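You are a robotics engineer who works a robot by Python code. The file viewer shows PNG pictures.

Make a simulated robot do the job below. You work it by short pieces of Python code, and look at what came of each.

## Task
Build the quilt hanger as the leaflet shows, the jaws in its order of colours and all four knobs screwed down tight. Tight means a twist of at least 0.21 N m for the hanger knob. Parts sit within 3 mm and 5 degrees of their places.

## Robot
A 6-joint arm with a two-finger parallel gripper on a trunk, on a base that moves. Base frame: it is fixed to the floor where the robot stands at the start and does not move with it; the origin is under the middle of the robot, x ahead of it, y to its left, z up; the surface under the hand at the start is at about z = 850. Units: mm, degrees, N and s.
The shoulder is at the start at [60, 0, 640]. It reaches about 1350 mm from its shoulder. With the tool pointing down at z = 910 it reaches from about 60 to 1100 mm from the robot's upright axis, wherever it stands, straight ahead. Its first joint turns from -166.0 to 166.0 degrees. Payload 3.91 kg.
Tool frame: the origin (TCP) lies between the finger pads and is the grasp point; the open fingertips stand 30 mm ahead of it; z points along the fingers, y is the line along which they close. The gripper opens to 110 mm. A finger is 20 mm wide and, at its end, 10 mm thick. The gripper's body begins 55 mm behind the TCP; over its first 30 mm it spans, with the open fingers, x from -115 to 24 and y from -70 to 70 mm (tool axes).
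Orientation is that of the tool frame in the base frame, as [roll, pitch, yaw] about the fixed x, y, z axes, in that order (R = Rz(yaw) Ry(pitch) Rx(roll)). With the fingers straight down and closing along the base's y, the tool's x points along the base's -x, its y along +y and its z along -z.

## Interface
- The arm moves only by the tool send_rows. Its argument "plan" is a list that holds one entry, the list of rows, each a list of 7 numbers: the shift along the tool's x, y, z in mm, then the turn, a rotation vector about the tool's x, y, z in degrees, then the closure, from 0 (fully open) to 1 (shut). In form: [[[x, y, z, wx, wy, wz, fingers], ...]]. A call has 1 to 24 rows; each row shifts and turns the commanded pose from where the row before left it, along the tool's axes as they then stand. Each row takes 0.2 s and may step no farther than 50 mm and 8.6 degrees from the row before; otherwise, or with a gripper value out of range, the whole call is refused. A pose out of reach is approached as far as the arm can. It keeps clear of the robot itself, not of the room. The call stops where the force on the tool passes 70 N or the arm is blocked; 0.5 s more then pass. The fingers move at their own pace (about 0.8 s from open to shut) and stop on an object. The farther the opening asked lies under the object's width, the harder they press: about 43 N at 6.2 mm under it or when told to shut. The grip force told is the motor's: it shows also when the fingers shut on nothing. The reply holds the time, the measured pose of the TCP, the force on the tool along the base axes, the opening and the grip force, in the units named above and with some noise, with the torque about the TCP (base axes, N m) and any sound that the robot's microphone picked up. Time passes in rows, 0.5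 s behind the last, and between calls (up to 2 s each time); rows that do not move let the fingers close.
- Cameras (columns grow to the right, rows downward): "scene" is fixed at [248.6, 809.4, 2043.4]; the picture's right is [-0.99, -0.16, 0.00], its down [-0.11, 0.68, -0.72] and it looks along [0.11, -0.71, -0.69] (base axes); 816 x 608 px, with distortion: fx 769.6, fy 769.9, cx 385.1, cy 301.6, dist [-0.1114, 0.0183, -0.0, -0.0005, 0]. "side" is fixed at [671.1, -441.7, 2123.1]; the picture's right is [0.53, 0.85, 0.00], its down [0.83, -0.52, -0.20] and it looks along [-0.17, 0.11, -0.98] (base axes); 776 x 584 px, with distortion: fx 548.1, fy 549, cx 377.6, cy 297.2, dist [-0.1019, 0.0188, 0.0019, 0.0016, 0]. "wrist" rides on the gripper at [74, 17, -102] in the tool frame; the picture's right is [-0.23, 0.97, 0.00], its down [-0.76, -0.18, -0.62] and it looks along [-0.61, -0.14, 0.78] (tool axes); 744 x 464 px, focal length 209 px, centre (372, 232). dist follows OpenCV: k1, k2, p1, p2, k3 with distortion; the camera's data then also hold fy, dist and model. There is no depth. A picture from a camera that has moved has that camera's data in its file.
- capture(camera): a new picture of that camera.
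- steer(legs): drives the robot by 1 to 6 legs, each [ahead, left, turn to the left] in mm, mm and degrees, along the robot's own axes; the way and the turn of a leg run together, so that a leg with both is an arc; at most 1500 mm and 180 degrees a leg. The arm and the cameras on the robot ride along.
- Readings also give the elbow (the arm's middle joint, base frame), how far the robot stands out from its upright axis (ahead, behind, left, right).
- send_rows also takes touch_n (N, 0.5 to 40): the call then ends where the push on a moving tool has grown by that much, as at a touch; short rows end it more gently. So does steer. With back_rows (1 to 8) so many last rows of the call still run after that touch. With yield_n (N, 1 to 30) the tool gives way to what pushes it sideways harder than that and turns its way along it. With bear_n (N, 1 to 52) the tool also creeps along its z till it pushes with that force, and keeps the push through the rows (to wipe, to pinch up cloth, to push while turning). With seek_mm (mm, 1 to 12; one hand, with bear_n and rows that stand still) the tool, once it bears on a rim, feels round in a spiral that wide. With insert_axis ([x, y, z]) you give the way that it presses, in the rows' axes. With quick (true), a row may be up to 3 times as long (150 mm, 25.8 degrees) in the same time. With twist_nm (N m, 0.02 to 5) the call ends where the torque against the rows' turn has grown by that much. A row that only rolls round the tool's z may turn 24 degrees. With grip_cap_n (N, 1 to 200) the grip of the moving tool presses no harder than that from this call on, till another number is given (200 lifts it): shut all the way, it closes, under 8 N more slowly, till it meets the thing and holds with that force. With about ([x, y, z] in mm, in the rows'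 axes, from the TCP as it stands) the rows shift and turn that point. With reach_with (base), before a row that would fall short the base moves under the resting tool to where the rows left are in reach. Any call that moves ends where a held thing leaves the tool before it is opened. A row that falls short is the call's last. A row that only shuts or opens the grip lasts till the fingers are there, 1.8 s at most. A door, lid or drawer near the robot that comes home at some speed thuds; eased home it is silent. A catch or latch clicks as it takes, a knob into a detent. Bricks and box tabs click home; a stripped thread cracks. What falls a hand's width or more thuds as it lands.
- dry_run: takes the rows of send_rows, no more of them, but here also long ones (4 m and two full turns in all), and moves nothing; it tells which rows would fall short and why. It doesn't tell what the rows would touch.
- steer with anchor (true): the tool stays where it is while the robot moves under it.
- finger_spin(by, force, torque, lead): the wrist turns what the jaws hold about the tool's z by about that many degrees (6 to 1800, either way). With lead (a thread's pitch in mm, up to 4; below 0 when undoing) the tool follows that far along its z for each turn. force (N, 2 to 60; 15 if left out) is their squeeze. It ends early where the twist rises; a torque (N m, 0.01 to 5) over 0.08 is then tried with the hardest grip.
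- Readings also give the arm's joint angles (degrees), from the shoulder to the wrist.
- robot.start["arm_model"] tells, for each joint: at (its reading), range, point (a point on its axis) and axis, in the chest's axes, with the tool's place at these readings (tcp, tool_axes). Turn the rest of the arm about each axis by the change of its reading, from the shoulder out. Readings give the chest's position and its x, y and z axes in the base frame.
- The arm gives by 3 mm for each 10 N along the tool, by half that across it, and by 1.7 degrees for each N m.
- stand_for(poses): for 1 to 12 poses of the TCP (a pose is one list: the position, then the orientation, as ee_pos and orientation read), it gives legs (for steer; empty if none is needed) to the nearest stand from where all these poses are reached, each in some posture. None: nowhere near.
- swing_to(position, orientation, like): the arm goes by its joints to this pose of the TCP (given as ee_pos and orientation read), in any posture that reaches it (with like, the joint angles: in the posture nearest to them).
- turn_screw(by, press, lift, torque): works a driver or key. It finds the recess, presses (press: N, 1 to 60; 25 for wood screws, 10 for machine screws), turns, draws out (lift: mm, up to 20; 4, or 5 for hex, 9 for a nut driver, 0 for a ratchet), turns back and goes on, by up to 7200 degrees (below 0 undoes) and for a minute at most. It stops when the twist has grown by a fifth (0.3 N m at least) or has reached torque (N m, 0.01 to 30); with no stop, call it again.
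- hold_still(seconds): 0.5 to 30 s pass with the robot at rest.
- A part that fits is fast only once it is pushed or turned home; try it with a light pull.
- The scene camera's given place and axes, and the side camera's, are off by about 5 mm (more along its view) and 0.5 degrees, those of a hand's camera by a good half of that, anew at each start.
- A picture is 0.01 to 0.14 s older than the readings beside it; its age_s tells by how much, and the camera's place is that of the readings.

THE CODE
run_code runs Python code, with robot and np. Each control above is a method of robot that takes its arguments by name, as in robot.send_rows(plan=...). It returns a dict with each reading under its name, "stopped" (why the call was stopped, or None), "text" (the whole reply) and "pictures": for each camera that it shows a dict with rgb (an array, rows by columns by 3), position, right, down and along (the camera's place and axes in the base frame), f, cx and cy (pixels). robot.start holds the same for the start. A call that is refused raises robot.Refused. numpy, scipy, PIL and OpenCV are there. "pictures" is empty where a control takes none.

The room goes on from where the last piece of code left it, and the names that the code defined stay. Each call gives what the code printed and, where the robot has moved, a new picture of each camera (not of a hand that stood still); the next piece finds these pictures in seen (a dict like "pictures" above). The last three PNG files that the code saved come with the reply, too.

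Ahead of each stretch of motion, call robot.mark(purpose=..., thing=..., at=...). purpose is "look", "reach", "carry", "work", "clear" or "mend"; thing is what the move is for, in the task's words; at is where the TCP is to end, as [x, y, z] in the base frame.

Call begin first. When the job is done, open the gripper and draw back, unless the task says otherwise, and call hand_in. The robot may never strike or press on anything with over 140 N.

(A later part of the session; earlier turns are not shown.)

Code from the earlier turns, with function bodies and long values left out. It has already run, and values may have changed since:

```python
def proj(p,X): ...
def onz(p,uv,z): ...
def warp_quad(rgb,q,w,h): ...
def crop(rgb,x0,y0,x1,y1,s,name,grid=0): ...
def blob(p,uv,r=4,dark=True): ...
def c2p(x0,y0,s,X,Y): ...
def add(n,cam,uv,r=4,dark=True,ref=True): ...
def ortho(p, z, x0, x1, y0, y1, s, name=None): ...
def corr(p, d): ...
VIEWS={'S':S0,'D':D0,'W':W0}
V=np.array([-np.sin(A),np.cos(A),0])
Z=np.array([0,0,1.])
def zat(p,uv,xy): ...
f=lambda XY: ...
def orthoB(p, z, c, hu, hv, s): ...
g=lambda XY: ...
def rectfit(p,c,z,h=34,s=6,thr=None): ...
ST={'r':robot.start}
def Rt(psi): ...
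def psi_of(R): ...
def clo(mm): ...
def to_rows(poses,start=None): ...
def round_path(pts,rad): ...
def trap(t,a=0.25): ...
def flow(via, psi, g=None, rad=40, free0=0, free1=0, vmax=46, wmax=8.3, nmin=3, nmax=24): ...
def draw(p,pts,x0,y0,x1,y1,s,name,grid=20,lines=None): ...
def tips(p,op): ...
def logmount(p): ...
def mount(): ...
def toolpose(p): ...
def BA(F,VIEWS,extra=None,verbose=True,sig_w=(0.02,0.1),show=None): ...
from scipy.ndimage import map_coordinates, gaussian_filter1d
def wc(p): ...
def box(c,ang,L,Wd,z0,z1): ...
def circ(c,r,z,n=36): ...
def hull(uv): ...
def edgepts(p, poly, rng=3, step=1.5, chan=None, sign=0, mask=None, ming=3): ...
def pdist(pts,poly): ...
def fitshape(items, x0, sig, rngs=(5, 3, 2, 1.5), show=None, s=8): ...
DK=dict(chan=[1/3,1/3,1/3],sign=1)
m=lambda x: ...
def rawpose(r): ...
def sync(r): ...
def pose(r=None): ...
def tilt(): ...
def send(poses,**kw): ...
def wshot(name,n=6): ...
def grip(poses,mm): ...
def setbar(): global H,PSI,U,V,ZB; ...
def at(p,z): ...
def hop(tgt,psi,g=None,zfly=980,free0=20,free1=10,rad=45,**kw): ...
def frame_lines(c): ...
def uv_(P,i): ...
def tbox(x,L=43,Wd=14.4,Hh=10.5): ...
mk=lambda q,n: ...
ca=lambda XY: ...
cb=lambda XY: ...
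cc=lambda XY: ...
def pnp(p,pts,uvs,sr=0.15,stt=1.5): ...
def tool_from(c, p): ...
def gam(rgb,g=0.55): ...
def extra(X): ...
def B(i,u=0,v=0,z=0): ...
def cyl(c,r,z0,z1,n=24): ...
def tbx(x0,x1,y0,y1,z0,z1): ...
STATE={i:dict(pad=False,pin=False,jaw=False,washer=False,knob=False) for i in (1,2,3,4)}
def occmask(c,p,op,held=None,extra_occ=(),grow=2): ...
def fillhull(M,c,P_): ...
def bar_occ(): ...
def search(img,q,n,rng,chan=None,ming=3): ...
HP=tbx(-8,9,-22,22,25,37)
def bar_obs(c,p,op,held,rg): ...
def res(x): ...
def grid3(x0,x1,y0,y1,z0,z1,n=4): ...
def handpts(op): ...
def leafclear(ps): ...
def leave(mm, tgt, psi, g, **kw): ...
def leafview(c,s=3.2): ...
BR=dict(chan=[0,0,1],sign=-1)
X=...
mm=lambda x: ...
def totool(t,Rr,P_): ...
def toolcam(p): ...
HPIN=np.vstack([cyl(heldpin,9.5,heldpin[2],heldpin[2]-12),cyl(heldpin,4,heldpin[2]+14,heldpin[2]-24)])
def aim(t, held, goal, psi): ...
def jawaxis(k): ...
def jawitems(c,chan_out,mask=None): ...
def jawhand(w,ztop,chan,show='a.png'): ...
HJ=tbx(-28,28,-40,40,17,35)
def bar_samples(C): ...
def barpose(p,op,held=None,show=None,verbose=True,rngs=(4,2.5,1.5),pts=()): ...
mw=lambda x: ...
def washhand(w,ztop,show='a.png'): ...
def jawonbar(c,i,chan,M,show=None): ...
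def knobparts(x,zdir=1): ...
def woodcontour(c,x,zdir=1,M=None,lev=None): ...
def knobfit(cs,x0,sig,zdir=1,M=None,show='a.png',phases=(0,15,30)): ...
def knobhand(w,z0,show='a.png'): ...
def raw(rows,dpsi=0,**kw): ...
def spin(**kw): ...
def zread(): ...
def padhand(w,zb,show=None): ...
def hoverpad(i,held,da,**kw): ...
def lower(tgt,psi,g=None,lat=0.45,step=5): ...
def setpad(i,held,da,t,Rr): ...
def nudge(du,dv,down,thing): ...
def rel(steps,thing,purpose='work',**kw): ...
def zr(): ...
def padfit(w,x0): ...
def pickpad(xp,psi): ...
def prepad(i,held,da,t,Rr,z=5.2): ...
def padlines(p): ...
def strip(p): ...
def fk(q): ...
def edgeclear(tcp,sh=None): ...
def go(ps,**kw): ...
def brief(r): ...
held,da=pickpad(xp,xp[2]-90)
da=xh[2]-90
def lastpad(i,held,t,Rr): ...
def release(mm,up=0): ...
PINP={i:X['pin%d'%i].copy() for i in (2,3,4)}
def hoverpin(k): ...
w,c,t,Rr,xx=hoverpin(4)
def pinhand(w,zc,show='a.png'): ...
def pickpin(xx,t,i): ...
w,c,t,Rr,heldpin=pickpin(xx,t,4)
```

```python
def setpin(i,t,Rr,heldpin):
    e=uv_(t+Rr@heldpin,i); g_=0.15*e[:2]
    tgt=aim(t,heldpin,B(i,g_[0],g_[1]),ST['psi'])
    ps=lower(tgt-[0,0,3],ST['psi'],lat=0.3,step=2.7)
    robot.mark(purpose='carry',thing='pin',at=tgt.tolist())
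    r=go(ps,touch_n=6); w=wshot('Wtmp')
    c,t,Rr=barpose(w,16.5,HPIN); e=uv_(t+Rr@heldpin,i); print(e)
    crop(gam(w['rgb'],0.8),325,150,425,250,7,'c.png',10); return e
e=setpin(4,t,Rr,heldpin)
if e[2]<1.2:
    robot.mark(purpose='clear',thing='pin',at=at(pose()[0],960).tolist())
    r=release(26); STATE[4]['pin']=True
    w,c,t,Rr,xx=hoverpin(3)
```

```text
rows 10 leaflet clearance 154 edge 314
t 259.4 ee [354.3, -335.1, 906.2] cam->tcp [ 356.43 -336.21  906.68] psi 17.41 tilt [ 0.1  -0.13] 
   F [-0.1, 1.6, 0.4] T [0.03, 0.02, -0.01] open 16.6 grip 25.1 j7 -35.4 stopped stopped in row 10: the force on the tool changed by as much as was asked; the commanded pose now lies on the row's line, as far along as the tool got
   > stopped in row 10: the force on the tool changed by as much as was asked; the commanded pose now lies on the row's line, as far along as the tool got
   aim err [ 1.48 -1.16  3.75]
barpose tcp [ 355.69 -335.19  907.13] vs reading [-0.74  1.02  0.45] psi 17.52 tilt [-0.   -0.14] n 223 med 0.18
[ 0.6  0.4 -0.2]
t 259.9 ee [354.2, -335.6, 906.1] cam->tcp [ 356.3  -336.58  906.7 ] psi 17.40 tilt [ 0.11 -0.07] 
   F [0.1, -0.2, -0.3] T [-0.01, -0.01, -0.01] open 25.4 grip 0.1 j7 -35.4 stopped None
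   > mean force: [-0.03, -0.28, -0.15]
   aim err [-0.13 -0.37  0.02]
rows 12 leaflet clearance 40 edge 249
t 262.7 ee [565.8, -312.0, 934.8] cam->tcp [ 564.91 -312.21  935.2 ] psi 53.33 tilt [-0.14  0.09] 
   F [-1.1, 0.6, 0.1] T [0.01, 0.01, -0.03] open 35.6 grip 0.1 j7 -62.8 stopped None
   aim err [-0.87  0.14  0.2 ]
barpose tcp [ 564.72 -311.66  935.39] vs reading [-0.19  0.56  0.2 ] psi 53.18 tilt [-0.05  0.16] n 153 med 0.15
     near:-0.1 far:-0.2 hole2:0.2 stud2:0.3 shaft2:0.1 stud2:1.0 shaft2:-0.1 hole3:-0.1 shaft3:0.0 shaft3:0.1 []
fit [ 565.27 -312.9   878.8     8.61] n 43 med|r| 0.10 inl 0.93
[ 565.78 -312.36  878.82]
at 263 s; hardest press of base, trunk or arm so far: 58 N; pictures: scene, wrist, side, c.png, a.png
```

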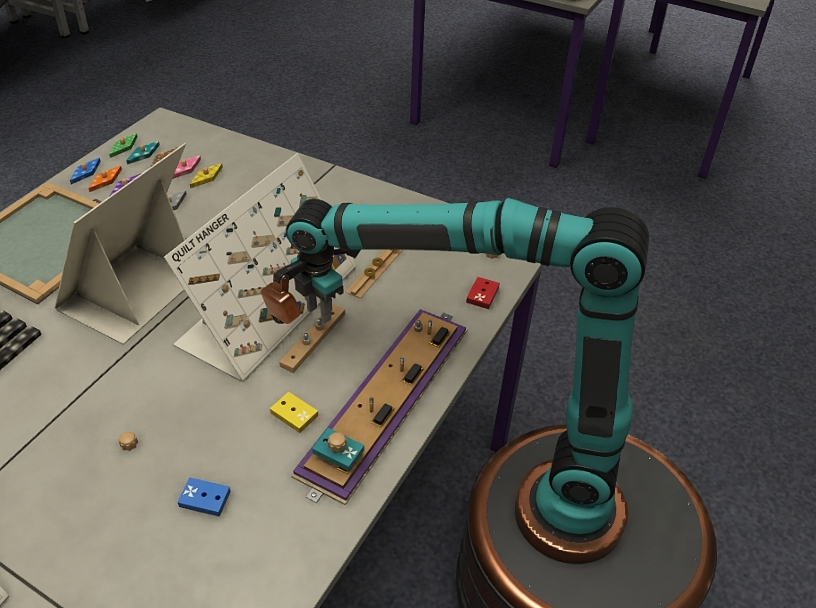

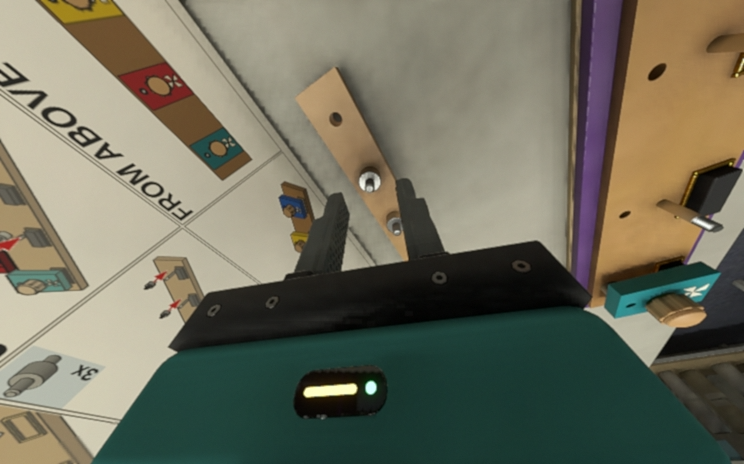

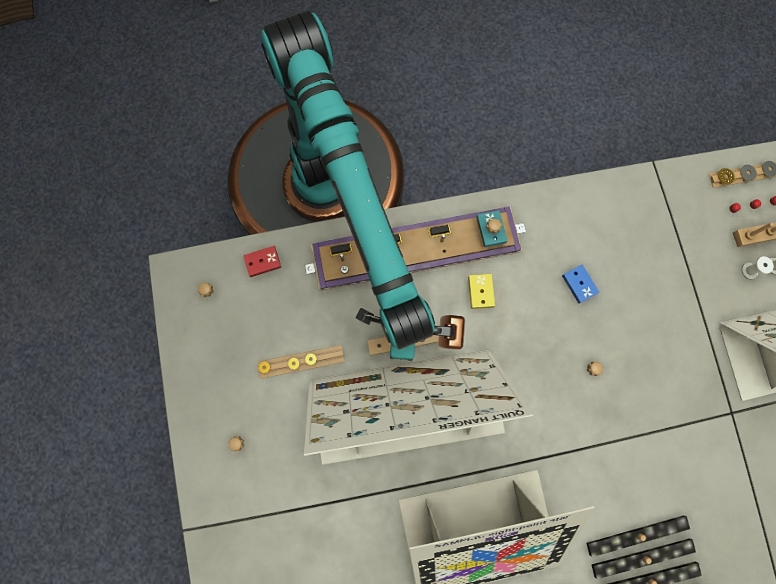

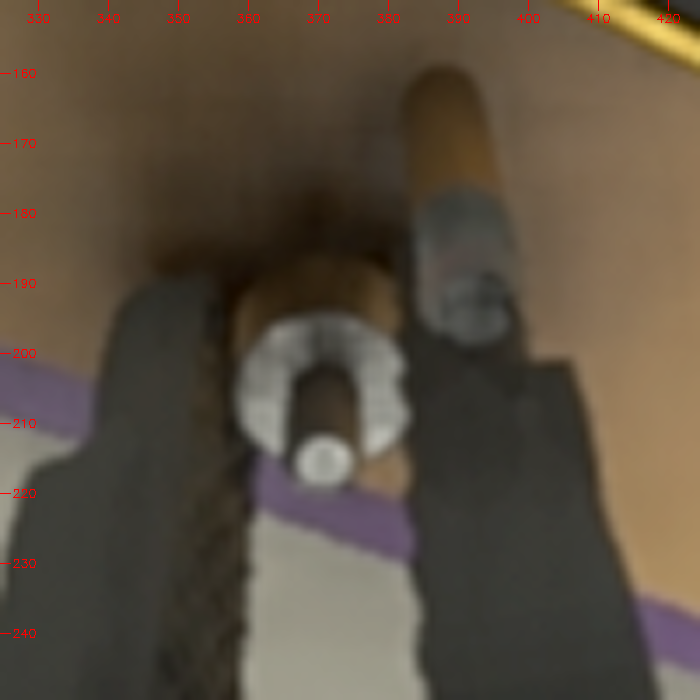

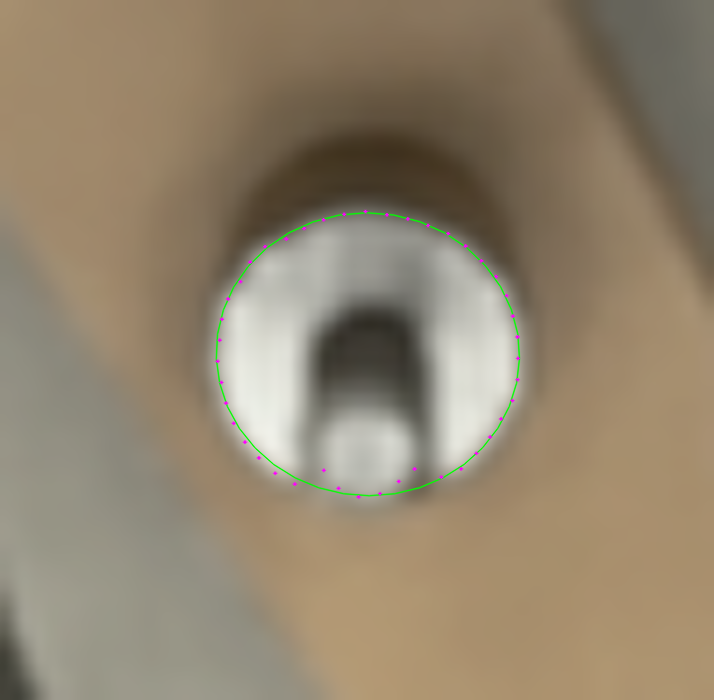

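```python
w,c,t,Rr,heldpin=pickpin(xx,t,3)
assert np.abs(uv_(t+Rr@heldpin,3)[:2]).max()<3
e=setpin(3,t,Rr,heldpin)
```

```text
rows 7 leaflet clearance 22 edge 244
t 265.0 ee [565.1, -313.4, 898.4] cam->tcp [ 564.53 -312.81  899.17] psi 53.18 tilt [-0.1  -0.35] 
   F [0.5, 0.0, -0.5] T [0.0, -0.01, 0.0] open 16.6 grip 25.5 j7 -63.0 stopped None
   > mean force: [0.08, -0.3, 0.03]
   aim err [-0.93  0.65 -0.13]
barpose tcp [ 564.5  -312.92  899.94] vs reading [-0.03 -0.11  0.77] psi 53.17 tilt [-0.01 -0.32] n 113 med 0.14
fit [-0.34 -0.    8.19  2.37] n 33 med|r| 0.29 inl 0.94
rows 13 leaflet clearance 26 edge 245
t 268.1 ee [398.6, -224.9, 928.8] cam->tcp [ 398.1  -223.23  928.43] psi 17.46 tilt [-0.21  0.27] 
   F [-0.6, 0.1, 0.0] T [-0.05, -0.02, 0.0] open 16.6 grip 25.8 j7 -19.3 stopped None
   aim err [ 0.92 -0.41 -1.26]
fit [-0.57  0.13  8.43  2.43] n 37 med|r| 0.10 inl 0.89
barpose tcp [ 397.65 -223.19  930.27] vs reading [-0.46  0.04  1.85] psi 17.43 tilt [-0.23  0.18] n 273 med 0.17
     near:-0.3 far:-0.1 end2:0.0 hole2:0.4 stud2:0.3 shaft2:0.0 stud2:0.4 shaft2:0.3 hole3:-0.1 stud3:-0.0 shaft3:0.2 stud3:-0.0 shaft3:0.1 stud4:0.0 shaft4:0.2 stud4:-0.0 shaft4:-0.0 []
[ 0.6 -0.1 22.6]
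rows 10 leaflet clearance 156 edge 304
t 270.9 ee [396.7, -223.0, 906.9] cam->tcp [ 397.13 -223.75  906.49] psi 17.52 tilt [-0.16  0.3 ] 
   F [-0.4, -0.8, 0.1] T [-0.01, 0.0, 0.04] open 16.6 grip 25.8 j7 -19.2 stopped stopped in row 10: the force on the tool changed by as much as was asked; the commanded pose now lies on the row's line, as far along as the tool got
   > stopped in row 10: the force on the tool changed by as much as was asked; the commanded pose now lies on the row's line, as far along as the tool got
   aim err [-0.42 -0.66  3.64]
barpose tcp [ 396.94 -222.69  907.61] vs reading [-0.19  1.06  1.12] psi 17.51 tilt [-0.15  0.28] n 182 med 0.09
[-0.3  0.1 -0.1]
at 271 s; hardest press of base, trunk or arm so far: 58 N; pictures: scene, wrist, side, a.png, b.png, c.png
```

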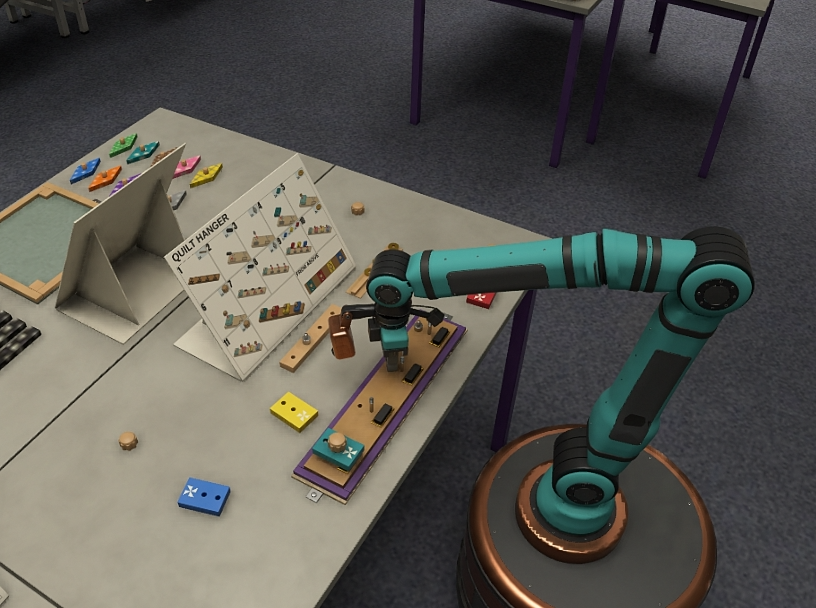

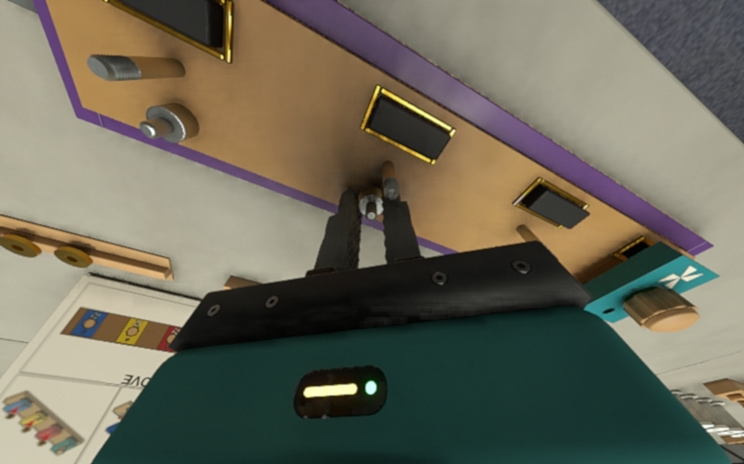

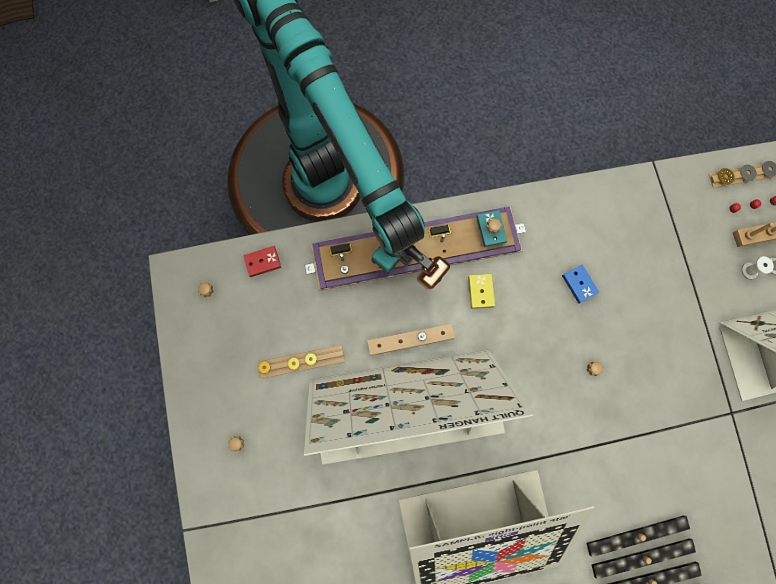

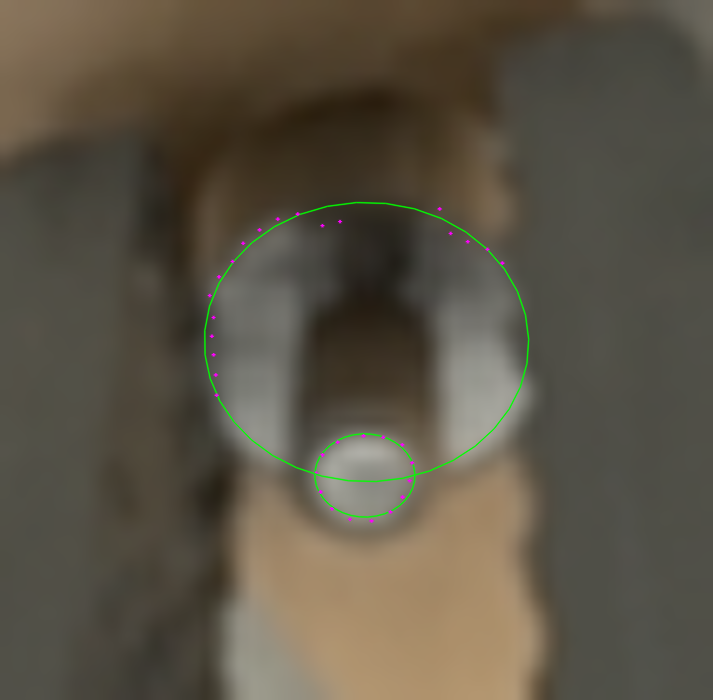

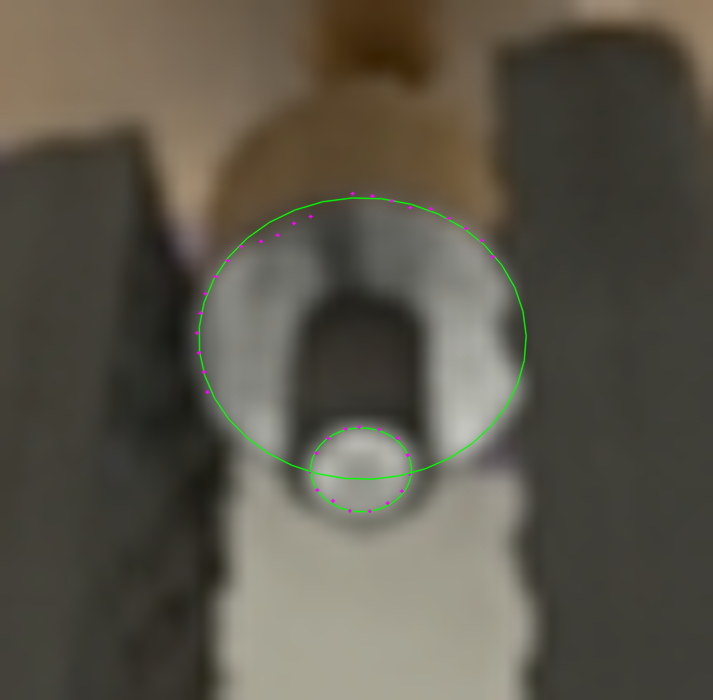

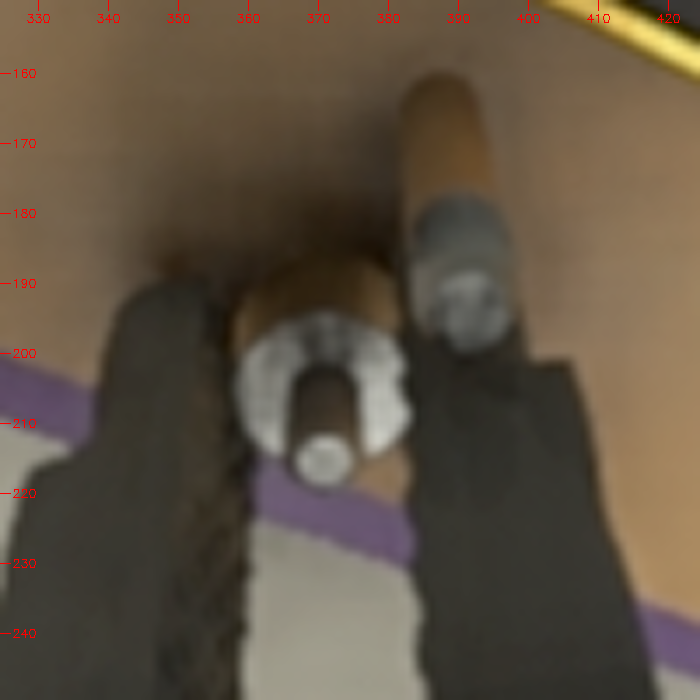

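```python
robot.mark(purpose='clear',thing='pin',at=at(pose()[0],960).tolist())
r=release(26); STATE[3]['pin']=True
w,c,t,Rr,xx=hoverpin(2)
assert np.linalg.norm(xx[:2]-PINP[2][:2])<2
w,c,t,Rr,heldpin=pickpin(xx,t,2)
assert np.abs(uv_(t+Rr@heldpin,2)[:2]).max()<3
e=setpin(2,t,Rr,heldpin)
```

```text
t 271.4 ee [396.6, -223.2, 906.8] cam->tcp [ 397.03 -223.94  906.42] psi 17.52 tilt [-0.16  0.36] 
   F [-0.1, -0.6, -0.4] T [-0.01, -0.01, 0.03] open 25.7 grip 0.0 j7 -19.2 stopped None
   > mean force: [0.07, -0.21, 0.35]
   aim err [-0.11 -0.19 -0.07]
rows 14 leaflet clearance 41 edge 243
t 274.7 ee [583.9, -263.6, 935.4] cam->tcp [ 582.67 -265.32  935.82] psi 53.57 tilt [ 0.12 -0.21] 
   F [0.6, 0.0, 0.5] T [-0.01, 0.0, 0.0] open 35.2 grip 0.1 j7 -58.7 stopped None
   aim err [-0.64  0.46  0.82]
barpose tcp [ 583.63 -263.73  937.26] vs reading [0.96 1.59 1.44] psi 53.57 tilt [ 0.15 -0.19] n 125 med 0.10
     near:0.0 far:-0.1 end1:0.0 hole2:0.1 stud2:0.2 shaft2:-0.0 shaft2:0.0 []
fit [ 583.62 -265.54  878.8     8.6 ] n 42 med|r| 0.08 inl 0.98
[ 583.31 -265.78  878.83]
rows 7 leaflet clearance 23 edge 241
t 276.8 ee [582.9, -266.4, 897.9] cam->tcp [ 582.52 -265.71  897.4 ] psi 53.48 tilt [ 0.19 -0.13] 
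   F [0.1, -1.2, 1.2] T [0.0, -0.02, -0.02] open 16.5 grip 24.1 j7 -58.9 stopped None
   > mean force: [0.19, -0.11, 0.2]
   aim err [-0.14  1.43 -0.66]
barpose tcp [ 582.57 -265.21  898.9 ] vs reading [0.05 0.5  1.5 ] psi 53.48 tilt [ 0.23 -0.13] n 92 med 0.07
fit [-0.12  0.13  8.37  2.31] n 30 med|r| 0.09 inl 0.97
rows 13 leaflet clearance 26 edge 242
t 279.7 ee [441.3, -110.6, 928.1] cam->tcp [ 440.54 -111.73  929.31] psi 17.26 tilt [-0.25  0.05] 
   F [-0.2, 0.4, -0.2] T [-0.02, -0.01, 0.01] open 16.5 grip 24.4 j7 -5.6 stopped None
   aim err [ 0.75 -1.15  0.24]
fit [-0.36  0.13  8.34  2.39] n 37 med|r| 0.09 inl 0.92
barpose tcp [ 440.97 -110.46  929.96] vs reading [0.43 1.28 0.65] psi 17.12 tilt [-0.57  0.01] n 181 med 0.17
     near:-0.3 far:-0.0 hole2:-0.2 stud2:-0.2 shaft2:1.3 stud2:-0.1 shaft2:0.2 stud3:-0.1 shaft3:0.1 stud3:-0.0 shaft3:-0.2 []
[ 1.4  0.4 22.9]
rows 10 leaflet clearance 159 edge 288
t 282.6 ee [439.7, -111.1, 906.8] cam->tcp [ 439.13 -111.54  907.36] psi 17.19 tilt [-0.32  0.01] 
   F [0.1, -0.5, 0.4] T [0.01, -0.01, 0.01] open 16.5 grip 24.7 j7 -5.4 stopped stopped in row 10: the force on the tool changed by as much as was asked; the commanded pose now lies on the row's line, as far along as the tool got
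   > stopped in row 10: the force on the tool changed by as much as was asked; the commanded pose now lies on the row's line, as far along as the tool got
   aim err [-0.21  0.41  3.95]
barpose tcp [ 438.99 -110.48  907.49] vs reading [-0.14  1.06  0.13] psi 17.23 tilt [-0.31  0.01] n 141 med 0.07
[-0.5 -0.2  0.4]
at 283 s; hardest press of base, trunk or arm so far: 58 N; pictures: scene, wrist, side, a.png, b.png, c.png
```

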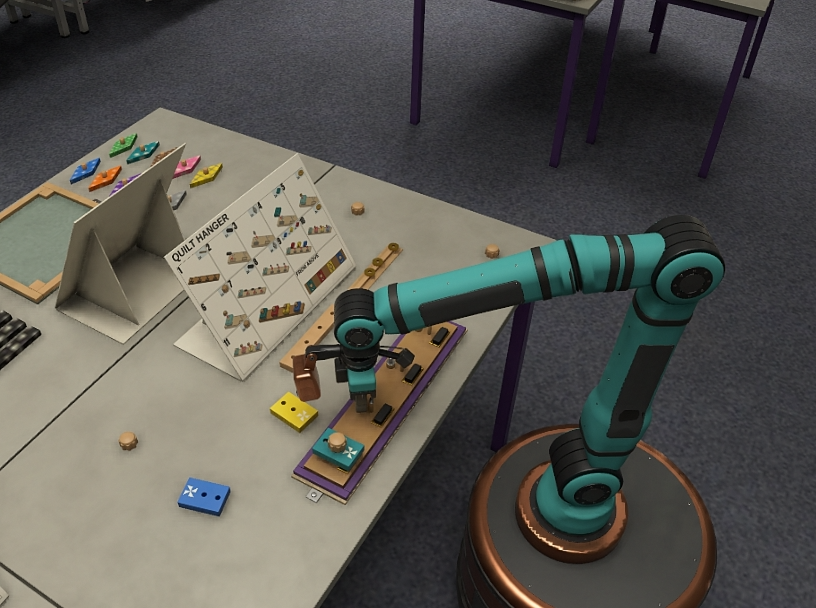

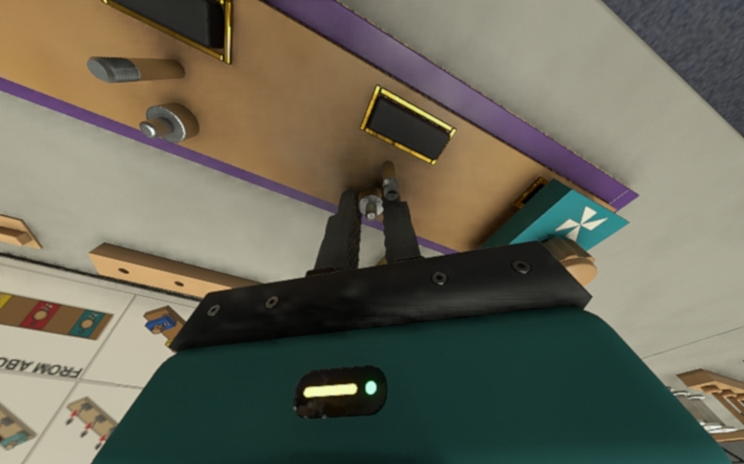

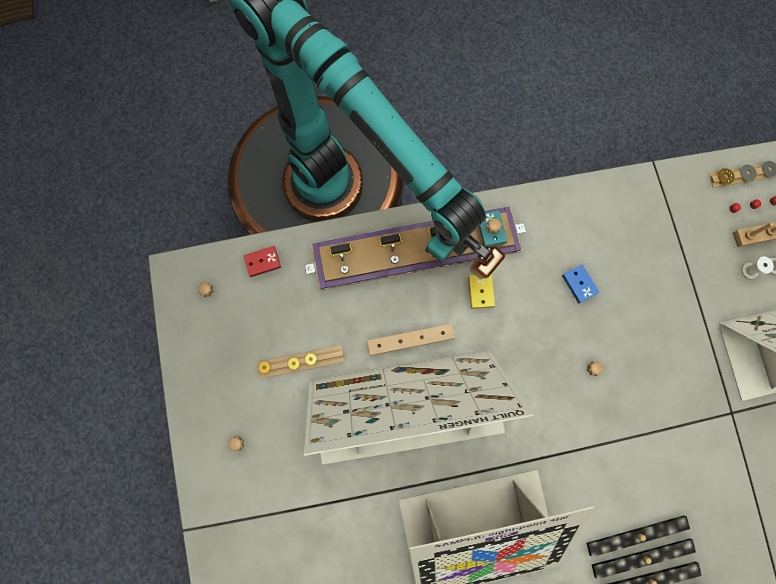

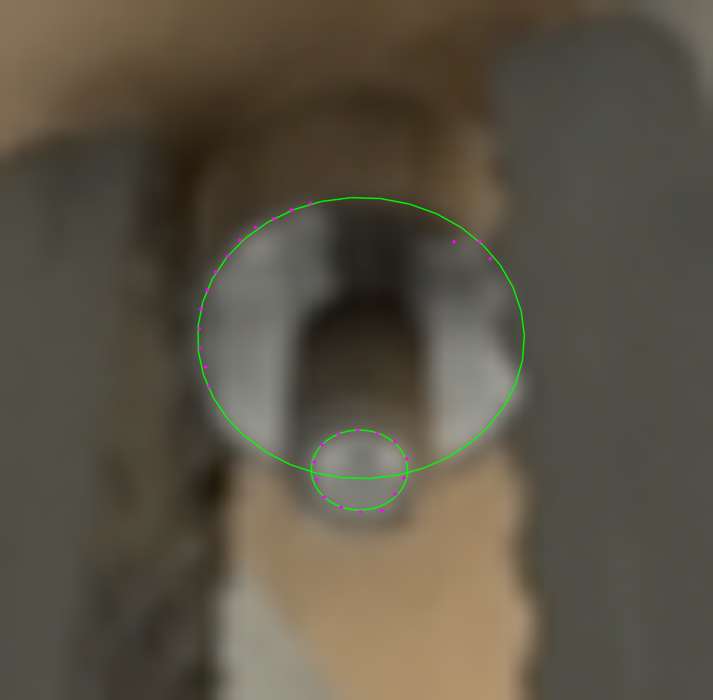

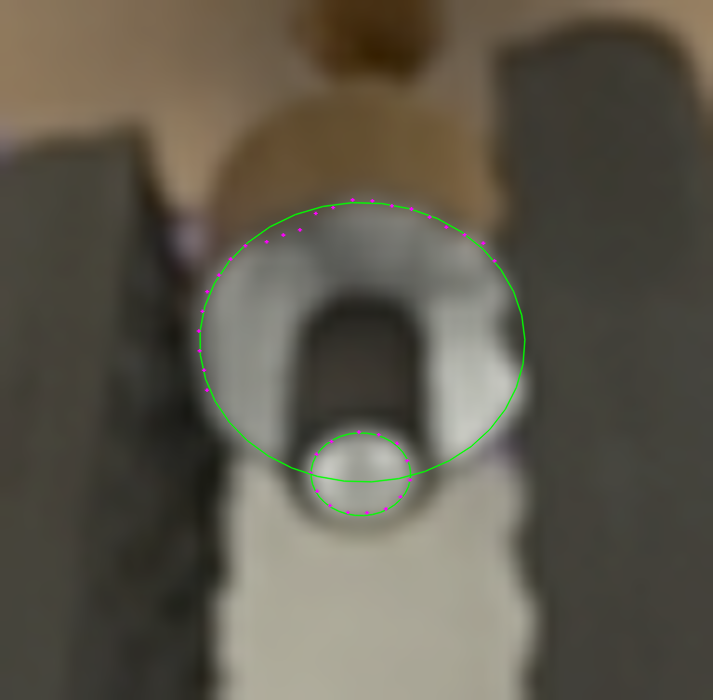

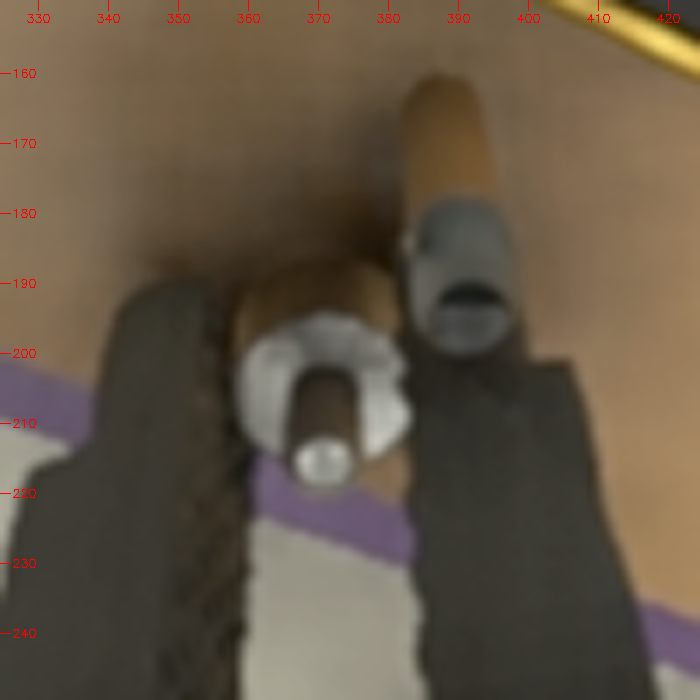

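```python
def rail_obs(c,p,M,rg=3):
    img=p['rgb'].astype(np.float32); yl=(img[...,0]+img[...,1])/2-img[...,2]+0.3*img[...,1]; out=[]
    for i in (1,2,3,4):
        if STATE[i]['jaw']: continue
        side=np.sign((c['position']-H[i])@V)
        for sg in ((side,) if STATE[i]['pad'] else (-1,1)):
            P_=np.array([B(i,-51+u,sg*24.2,2.2) for u in np.arange(-7,7.1,1.5)])
            if ((P_-c['position'])@c['along']).min()<40: continue
            q=proj(c,P_); d=q[-1]-q[0]; n=np.array([d[1],-d[0]])/np.linalg.norm(d)
            ok=(q[:,0]>6)&(q[:,0]<737)&(q[:,1]>6)&(q[:,1]<457); qi=np.clip(q.round().astype(int),0,[743,463]); ok&=M[qi[:,1],qi[:,0]]==0
            if ok.sum()<4: continue
            ts=np.arange(-rg,rg+.01,0.25); xy=q[ok][:,None,:]+ts[None,:,None]*n
            pr=gaussian_filter1d(map_coordinates(yl,[xy[...,1],xy[...,0]],order=1).mean(0),3)
            k=np.argmax(pr)
            if k in (0,len(ts)-1) or pr[k]-max(pr[0],pr[-1])<8: continue
            o=ts[k]+0.25*0.5*(pr[k-1]-pr[k+1])/(pr[k-1]-2*pr[k]+pr[k+1])
            out.append((P_[ok],q[ok]+o*n,np.tile(n,(ok.sum(),1)),'rail%d'%i,None,None))
    return out
_bar_obs=bar_obs
def bar_obs(c,p,op,held,rg):
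    obs=_bar_obs(c,p,op,held,rg)
    if ST.get('rails'): obs+=rail_obs(c,p,occmask(c,p,op,held,grow=3),rg=max(rg,2.5)+0.5)
    return obs
# test on the teal jaw's pictures
SAVE={i:dict(s) for i,s in STATE.items()}
for i in STATE: STATE[i].update(pad=(i==1),pin=(i==1),jaw=False,washer=False,knob=False)
for fl in (False,True):
    ST['rails']=fl
    for v in ('W13','W14'):
        c,t,Rr=barpose(VIEWS[v],77.6,HJ,verbose=2); print(uv_(t,1))
for i in STATE: STATE[i].update(SAVE[i])
ST['rails']=False
robot.mark(purpose='clear',thing='pin',at=at(pose()[0],960).tolist())
r=release(26); STATE[2]['pin']=True
tgt=at(X['rc'],925)
ps=hop(tgt,jawaxis('r')+90,clo(98),zfly=985,free0=45,free1=10)
robot.mark(purpose='reach',thing='red jaw',at=at(X['rc'],884).tolist())
r=go(ps)
w=wshot('Wtmp'); c=wc(w)
def jawitems(c,chan_out,mask=None):
    def ax(x): a=np.radians(x[2]); return np.array([np.cos(a),np.sin(a)])
    return [(c,lambda x:box(x[:2]-0.85*ax(x),x[2],x[4],x[5],x[3]-x[6],x[3]),dict(chan=chan_out,sign=1 if chan_out is not None else 0,mask=mask)),
            (c,lambda x:circ(x[:2],x[7],x[3]),DK),(c,lambda x:circ(x[:2]+26*ax(x),x[7],x[3]),DK)]
def jawfit(w,k,chan):
    return fitshape(jawitems(wc(w),chan),[*X[k+'c'][:2],jawaxis(k),867.0+pose()[0][2]-zr(),77.5,52.9,16,4.55],[3,3,3,0.05,1,1,1,1],show='a.png')
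xj=jawfit(w,'r',[0,.5,.5])
```

```text
barpose tcp [456.36  13.16 954.9 ] vs reading [-1.   -0.26  0.43] psi -110.34 tilt [-0.03  0.09] n 63 med 0.08
     near:0.1 far:-0.1 end1:-0.0 []
[-28.    1.4  79.8]
barpose tcp [456.57  11.56 921.99] vs reading [-2.1   0.65  0.56] psi -110.35 tilt [-0.03  0.01] n 55 med 0.09
     near:0.3 far:0.1 end1:0.0 []
[-27.2   0.   46.9]
barpose tcp [456.34  13.1  954.94] vs reading [-1.02 -0.32  0.47] psi -110.33 tilt [-0.02  0.09] n 82 med 0.08
     near:0.1 far:-0.1 end1:0.1 rail1:-0.1 rail2:0.0 []
[-28.    1.4  79.8]
barpose tcp [456.57  11.56 921.99] vs reading [-2.1   0.65  0.56] psi -110.35 tilt [-0.03  0.01] n 55 med 0.09
     near:0.3 far:0.1 end1:0.0 []
[-27.2   0.   46.9]
t 283.1 ee [439.7, -111.3, 906.6] cam->tcp [ 437.91 -111.27  906.34] psi 17.24 tilt [0.19 0.14] 
   F [0.0, -0.5, 0.0] T [0.02, -0.01, 0.01] open 25.6 grip 0.1 j7 -5.8 stopped None
   > mean force: [0.11, 0.28, 0.45]
   aim err [-1.22  0.27 -1.03]
rows 15 leaflet clearance 165 edge 289
t 286.7 ee [232.1, -493.2, 925.4] cam->tcp [ 231.2  -493.39  925.11] psi -12.91 tilt [-0.28 -0.04] 
   F [-0.4, 0.4, -0.5] T [0.0, 0.03, 0.0] open 98.2 grip 0.1 j7 -33.4 stopped None
   aim err [ 3.97 -1.29  0.11]
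fit [ 228.02 -491.86 -103.97  866.41   77.66   53.08   16.21    4.54] n 251 med|r| 0.06 inl 1.00
at 287 s; hardest press of base, trunk or arm so far: 58 N; pictures: scene, wrist, side, a.png
```

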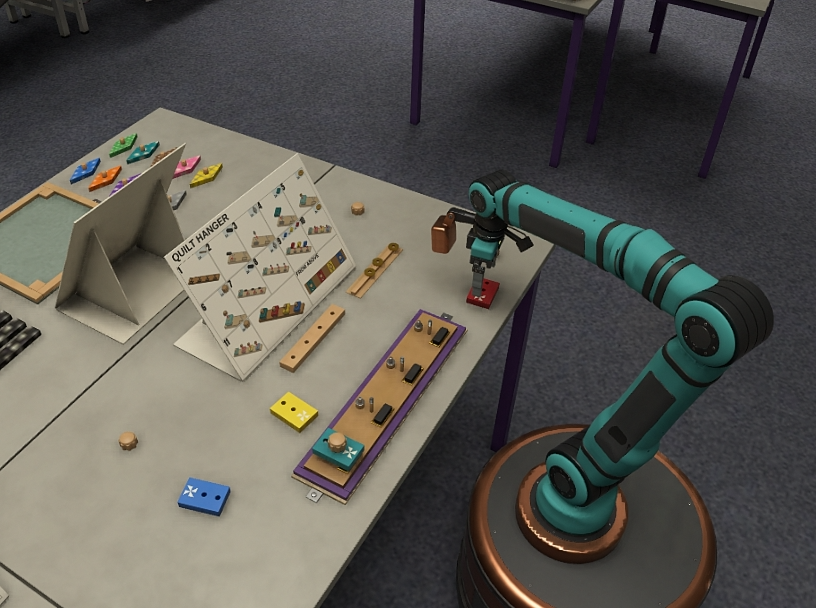

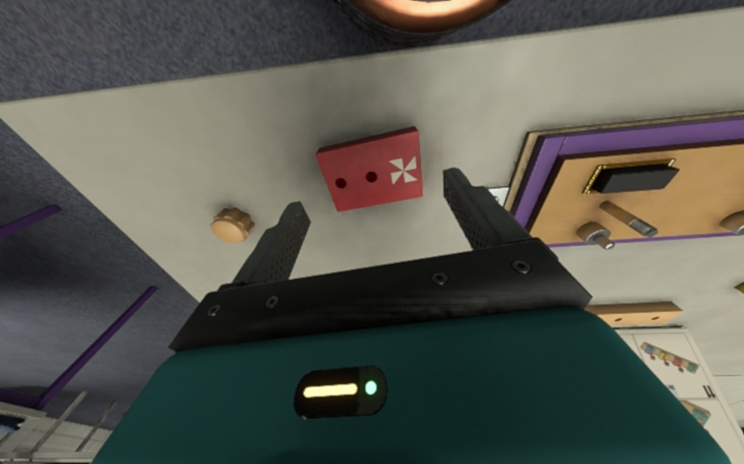

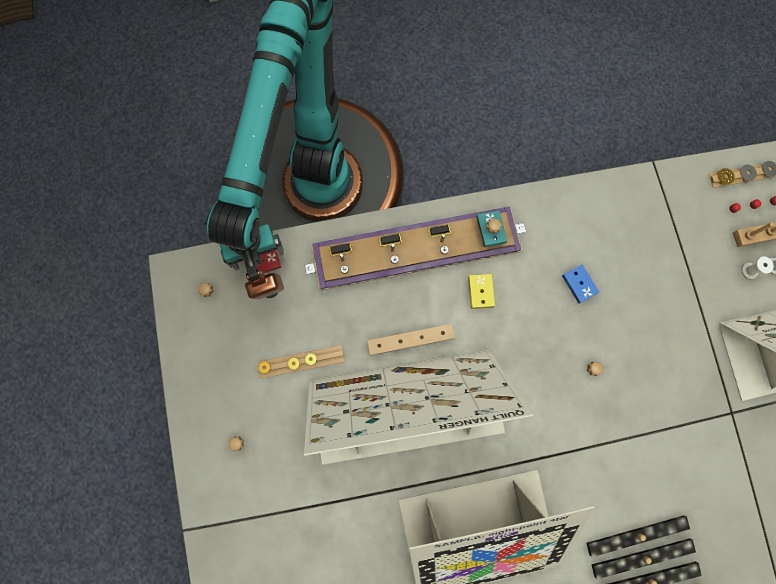

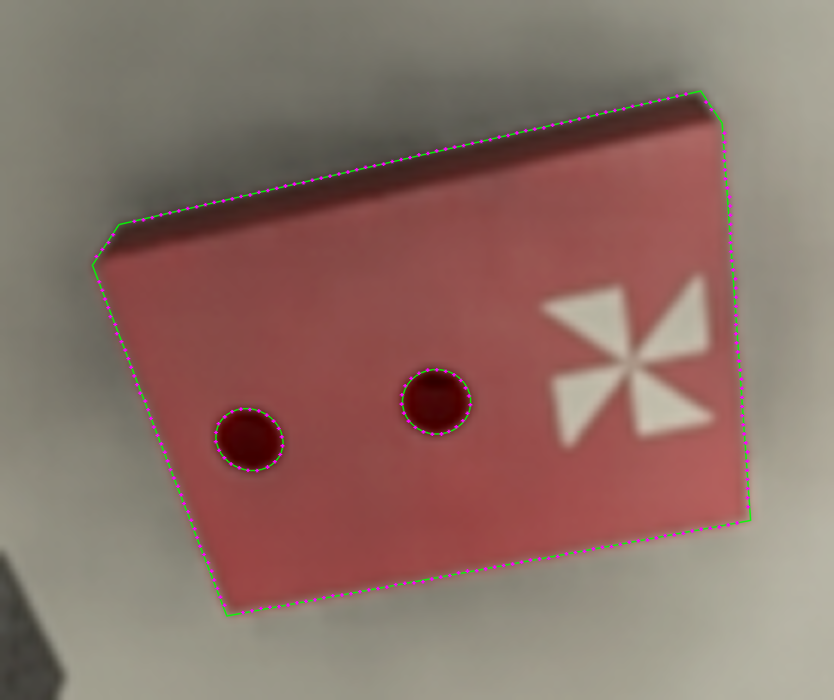

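```python
def jawhand(w,ztop,chan,a0,show='a.png',zs=1):
    tc=toolcam(w); ax=lambda x:np.array([np.cos(np.radians(x[2])),np.sin(np.radians(x[2]))])
    def mk(q,n):
        P_=onz(tc,q,ztop); return abs(P_[0])>17 and P_[0]>-40 and not (abs(P_[1])>30 and P_[0]<0)
    its=[(tc,lambda x:circ(x[:2],x[4],x[3]),DK),(tc,lambda x:circ(x[:2]+26*ax(x),x[4],x[3]),DK),
         (tc,lambda x:box(x[:2]-x[5]*ax(x),x[2],77.5,52.9,x[3],x[3]+x[6]),dict(chan=chan,sign=1 if chan is not None else 0,mask=mk))]
    return fitshape(its,[0,0.3+0.85*np.sign(np.sin(np.radians(a0))),a0,ztop,4.6,0.85,16],[3,3,3,zs,0.5,0.3,0.3],rngs=(4,2.5,1.5),show=show)
def pickjaw(xj,psi,a0,chan,i,thing,psi_to,**kw):
    a=np.radians(xj[2]); cen=xj[:2]-0.85*np.array([np.cos(a),np.sin(a)])
    tgt=at(cen,pose()[0][2]+884.5-zr())
    ps=lower(tgt,psi,clo(92),step=9)
    robot.mark(purpose='reach',thing=thing,at=tgt.tolist())
    r=go(grip(ps+[ps[-1]],71)); assert 76<r['opening']<79.5 and r['stopped'] is None
    w=wshot('Wtmp'); zt=0.5*(zr()+884.5)-866.6; print('zt',zt); xh=jawhand(w,zt,chan,a0)
    heldj=np.array([xh[0],xh[1],xh[3]+16]); psi=psi_to+(xh[2]-a0)
    tgt=B(i,-26,0,45)-Rt(psi)@heldj
    ps=hop(tgt,psi,**{**dict(zfly=990,free0=25,free1=8,wmax=8.3,rad=35),**kw})
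    robot.mark(purpose='carry',thing=thing,at=(tgt-[0,0,33]).tolist())
    r=go(ps); assert r['stopped'] is None
    w=wshot('Wtmp'); ST['rails']=True
    c,t,Rr=barpose(w,77.6,HJ,show='b.png',verbose=2); ST['rails']=False
    xh2=jawhand(w,xh[3],chan,a0,show='c.png',zs=0.02); print(uv_(t+Rr@heldj,i))
    return w,c,t,Rr,heldj,xh,xh2
w,c,t,Rr,heldj,xh,xh2=pickjaw(xj,xj[2]+90,270,[0,.5,.5],2,'red jaw',PSI+90)
```

```text
rows 7 leaflet clearance 206 edge 316
t 288.6 ee [226.0, -490.5, 883.7] cam->tcp [ 225.86 -491.59  883.93] psi -13.89 tilt [-0.2  -0.34] 
   F [0.2, -0.2, 0.5] T [-0.04, 0.06, -0.01] open 77.4 grip 27.1 j7 -32.9 stopped None
   > mean force: [0.08, -0.05, 0.09]
   aim err [-2.36 -0.55  0.02]
zt 17.78126561828492
fit [ -0.44  -0.78 270.2   18.03   4.63   0.98  16.06] n 210 med|r| 0.06 inl 1.00
rows 16 leaflet clearance 211 edge 298
t 292.3 ee [416.8, -100.6, 955.4] cam->tcp [417.1  -99.49 955.15] psi 69.29 tilt [0.23 0.28] 
   F [0.0, 0.4, -0.3] T [-0.03, -0.02, -0.01] open 77.1 grip 42.1 j7 -56.0 stopped None
   aim err [2.46 1.93 0.99]
barpose tcp [416.98 -99.84 956.52] vs reading [-0.12 -0.35  1.38] psi 69.28 tilt [0.23 0.27] n 63 med 0.04
     near:0.0 far:0.1 rail2:0.0 rail3:-0.0 []
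fit [ -0.44  -0.89 270.16  18.04   4.56   1.06  16.03] n 171 med|r| 0.09 inl 0.98
[-24.6   2.4  47.4]
at 292 s; hardest press of base, trunk or arm so far: 58 N; pictures: scene, wrist, side, a.png, b.png, c.png
```

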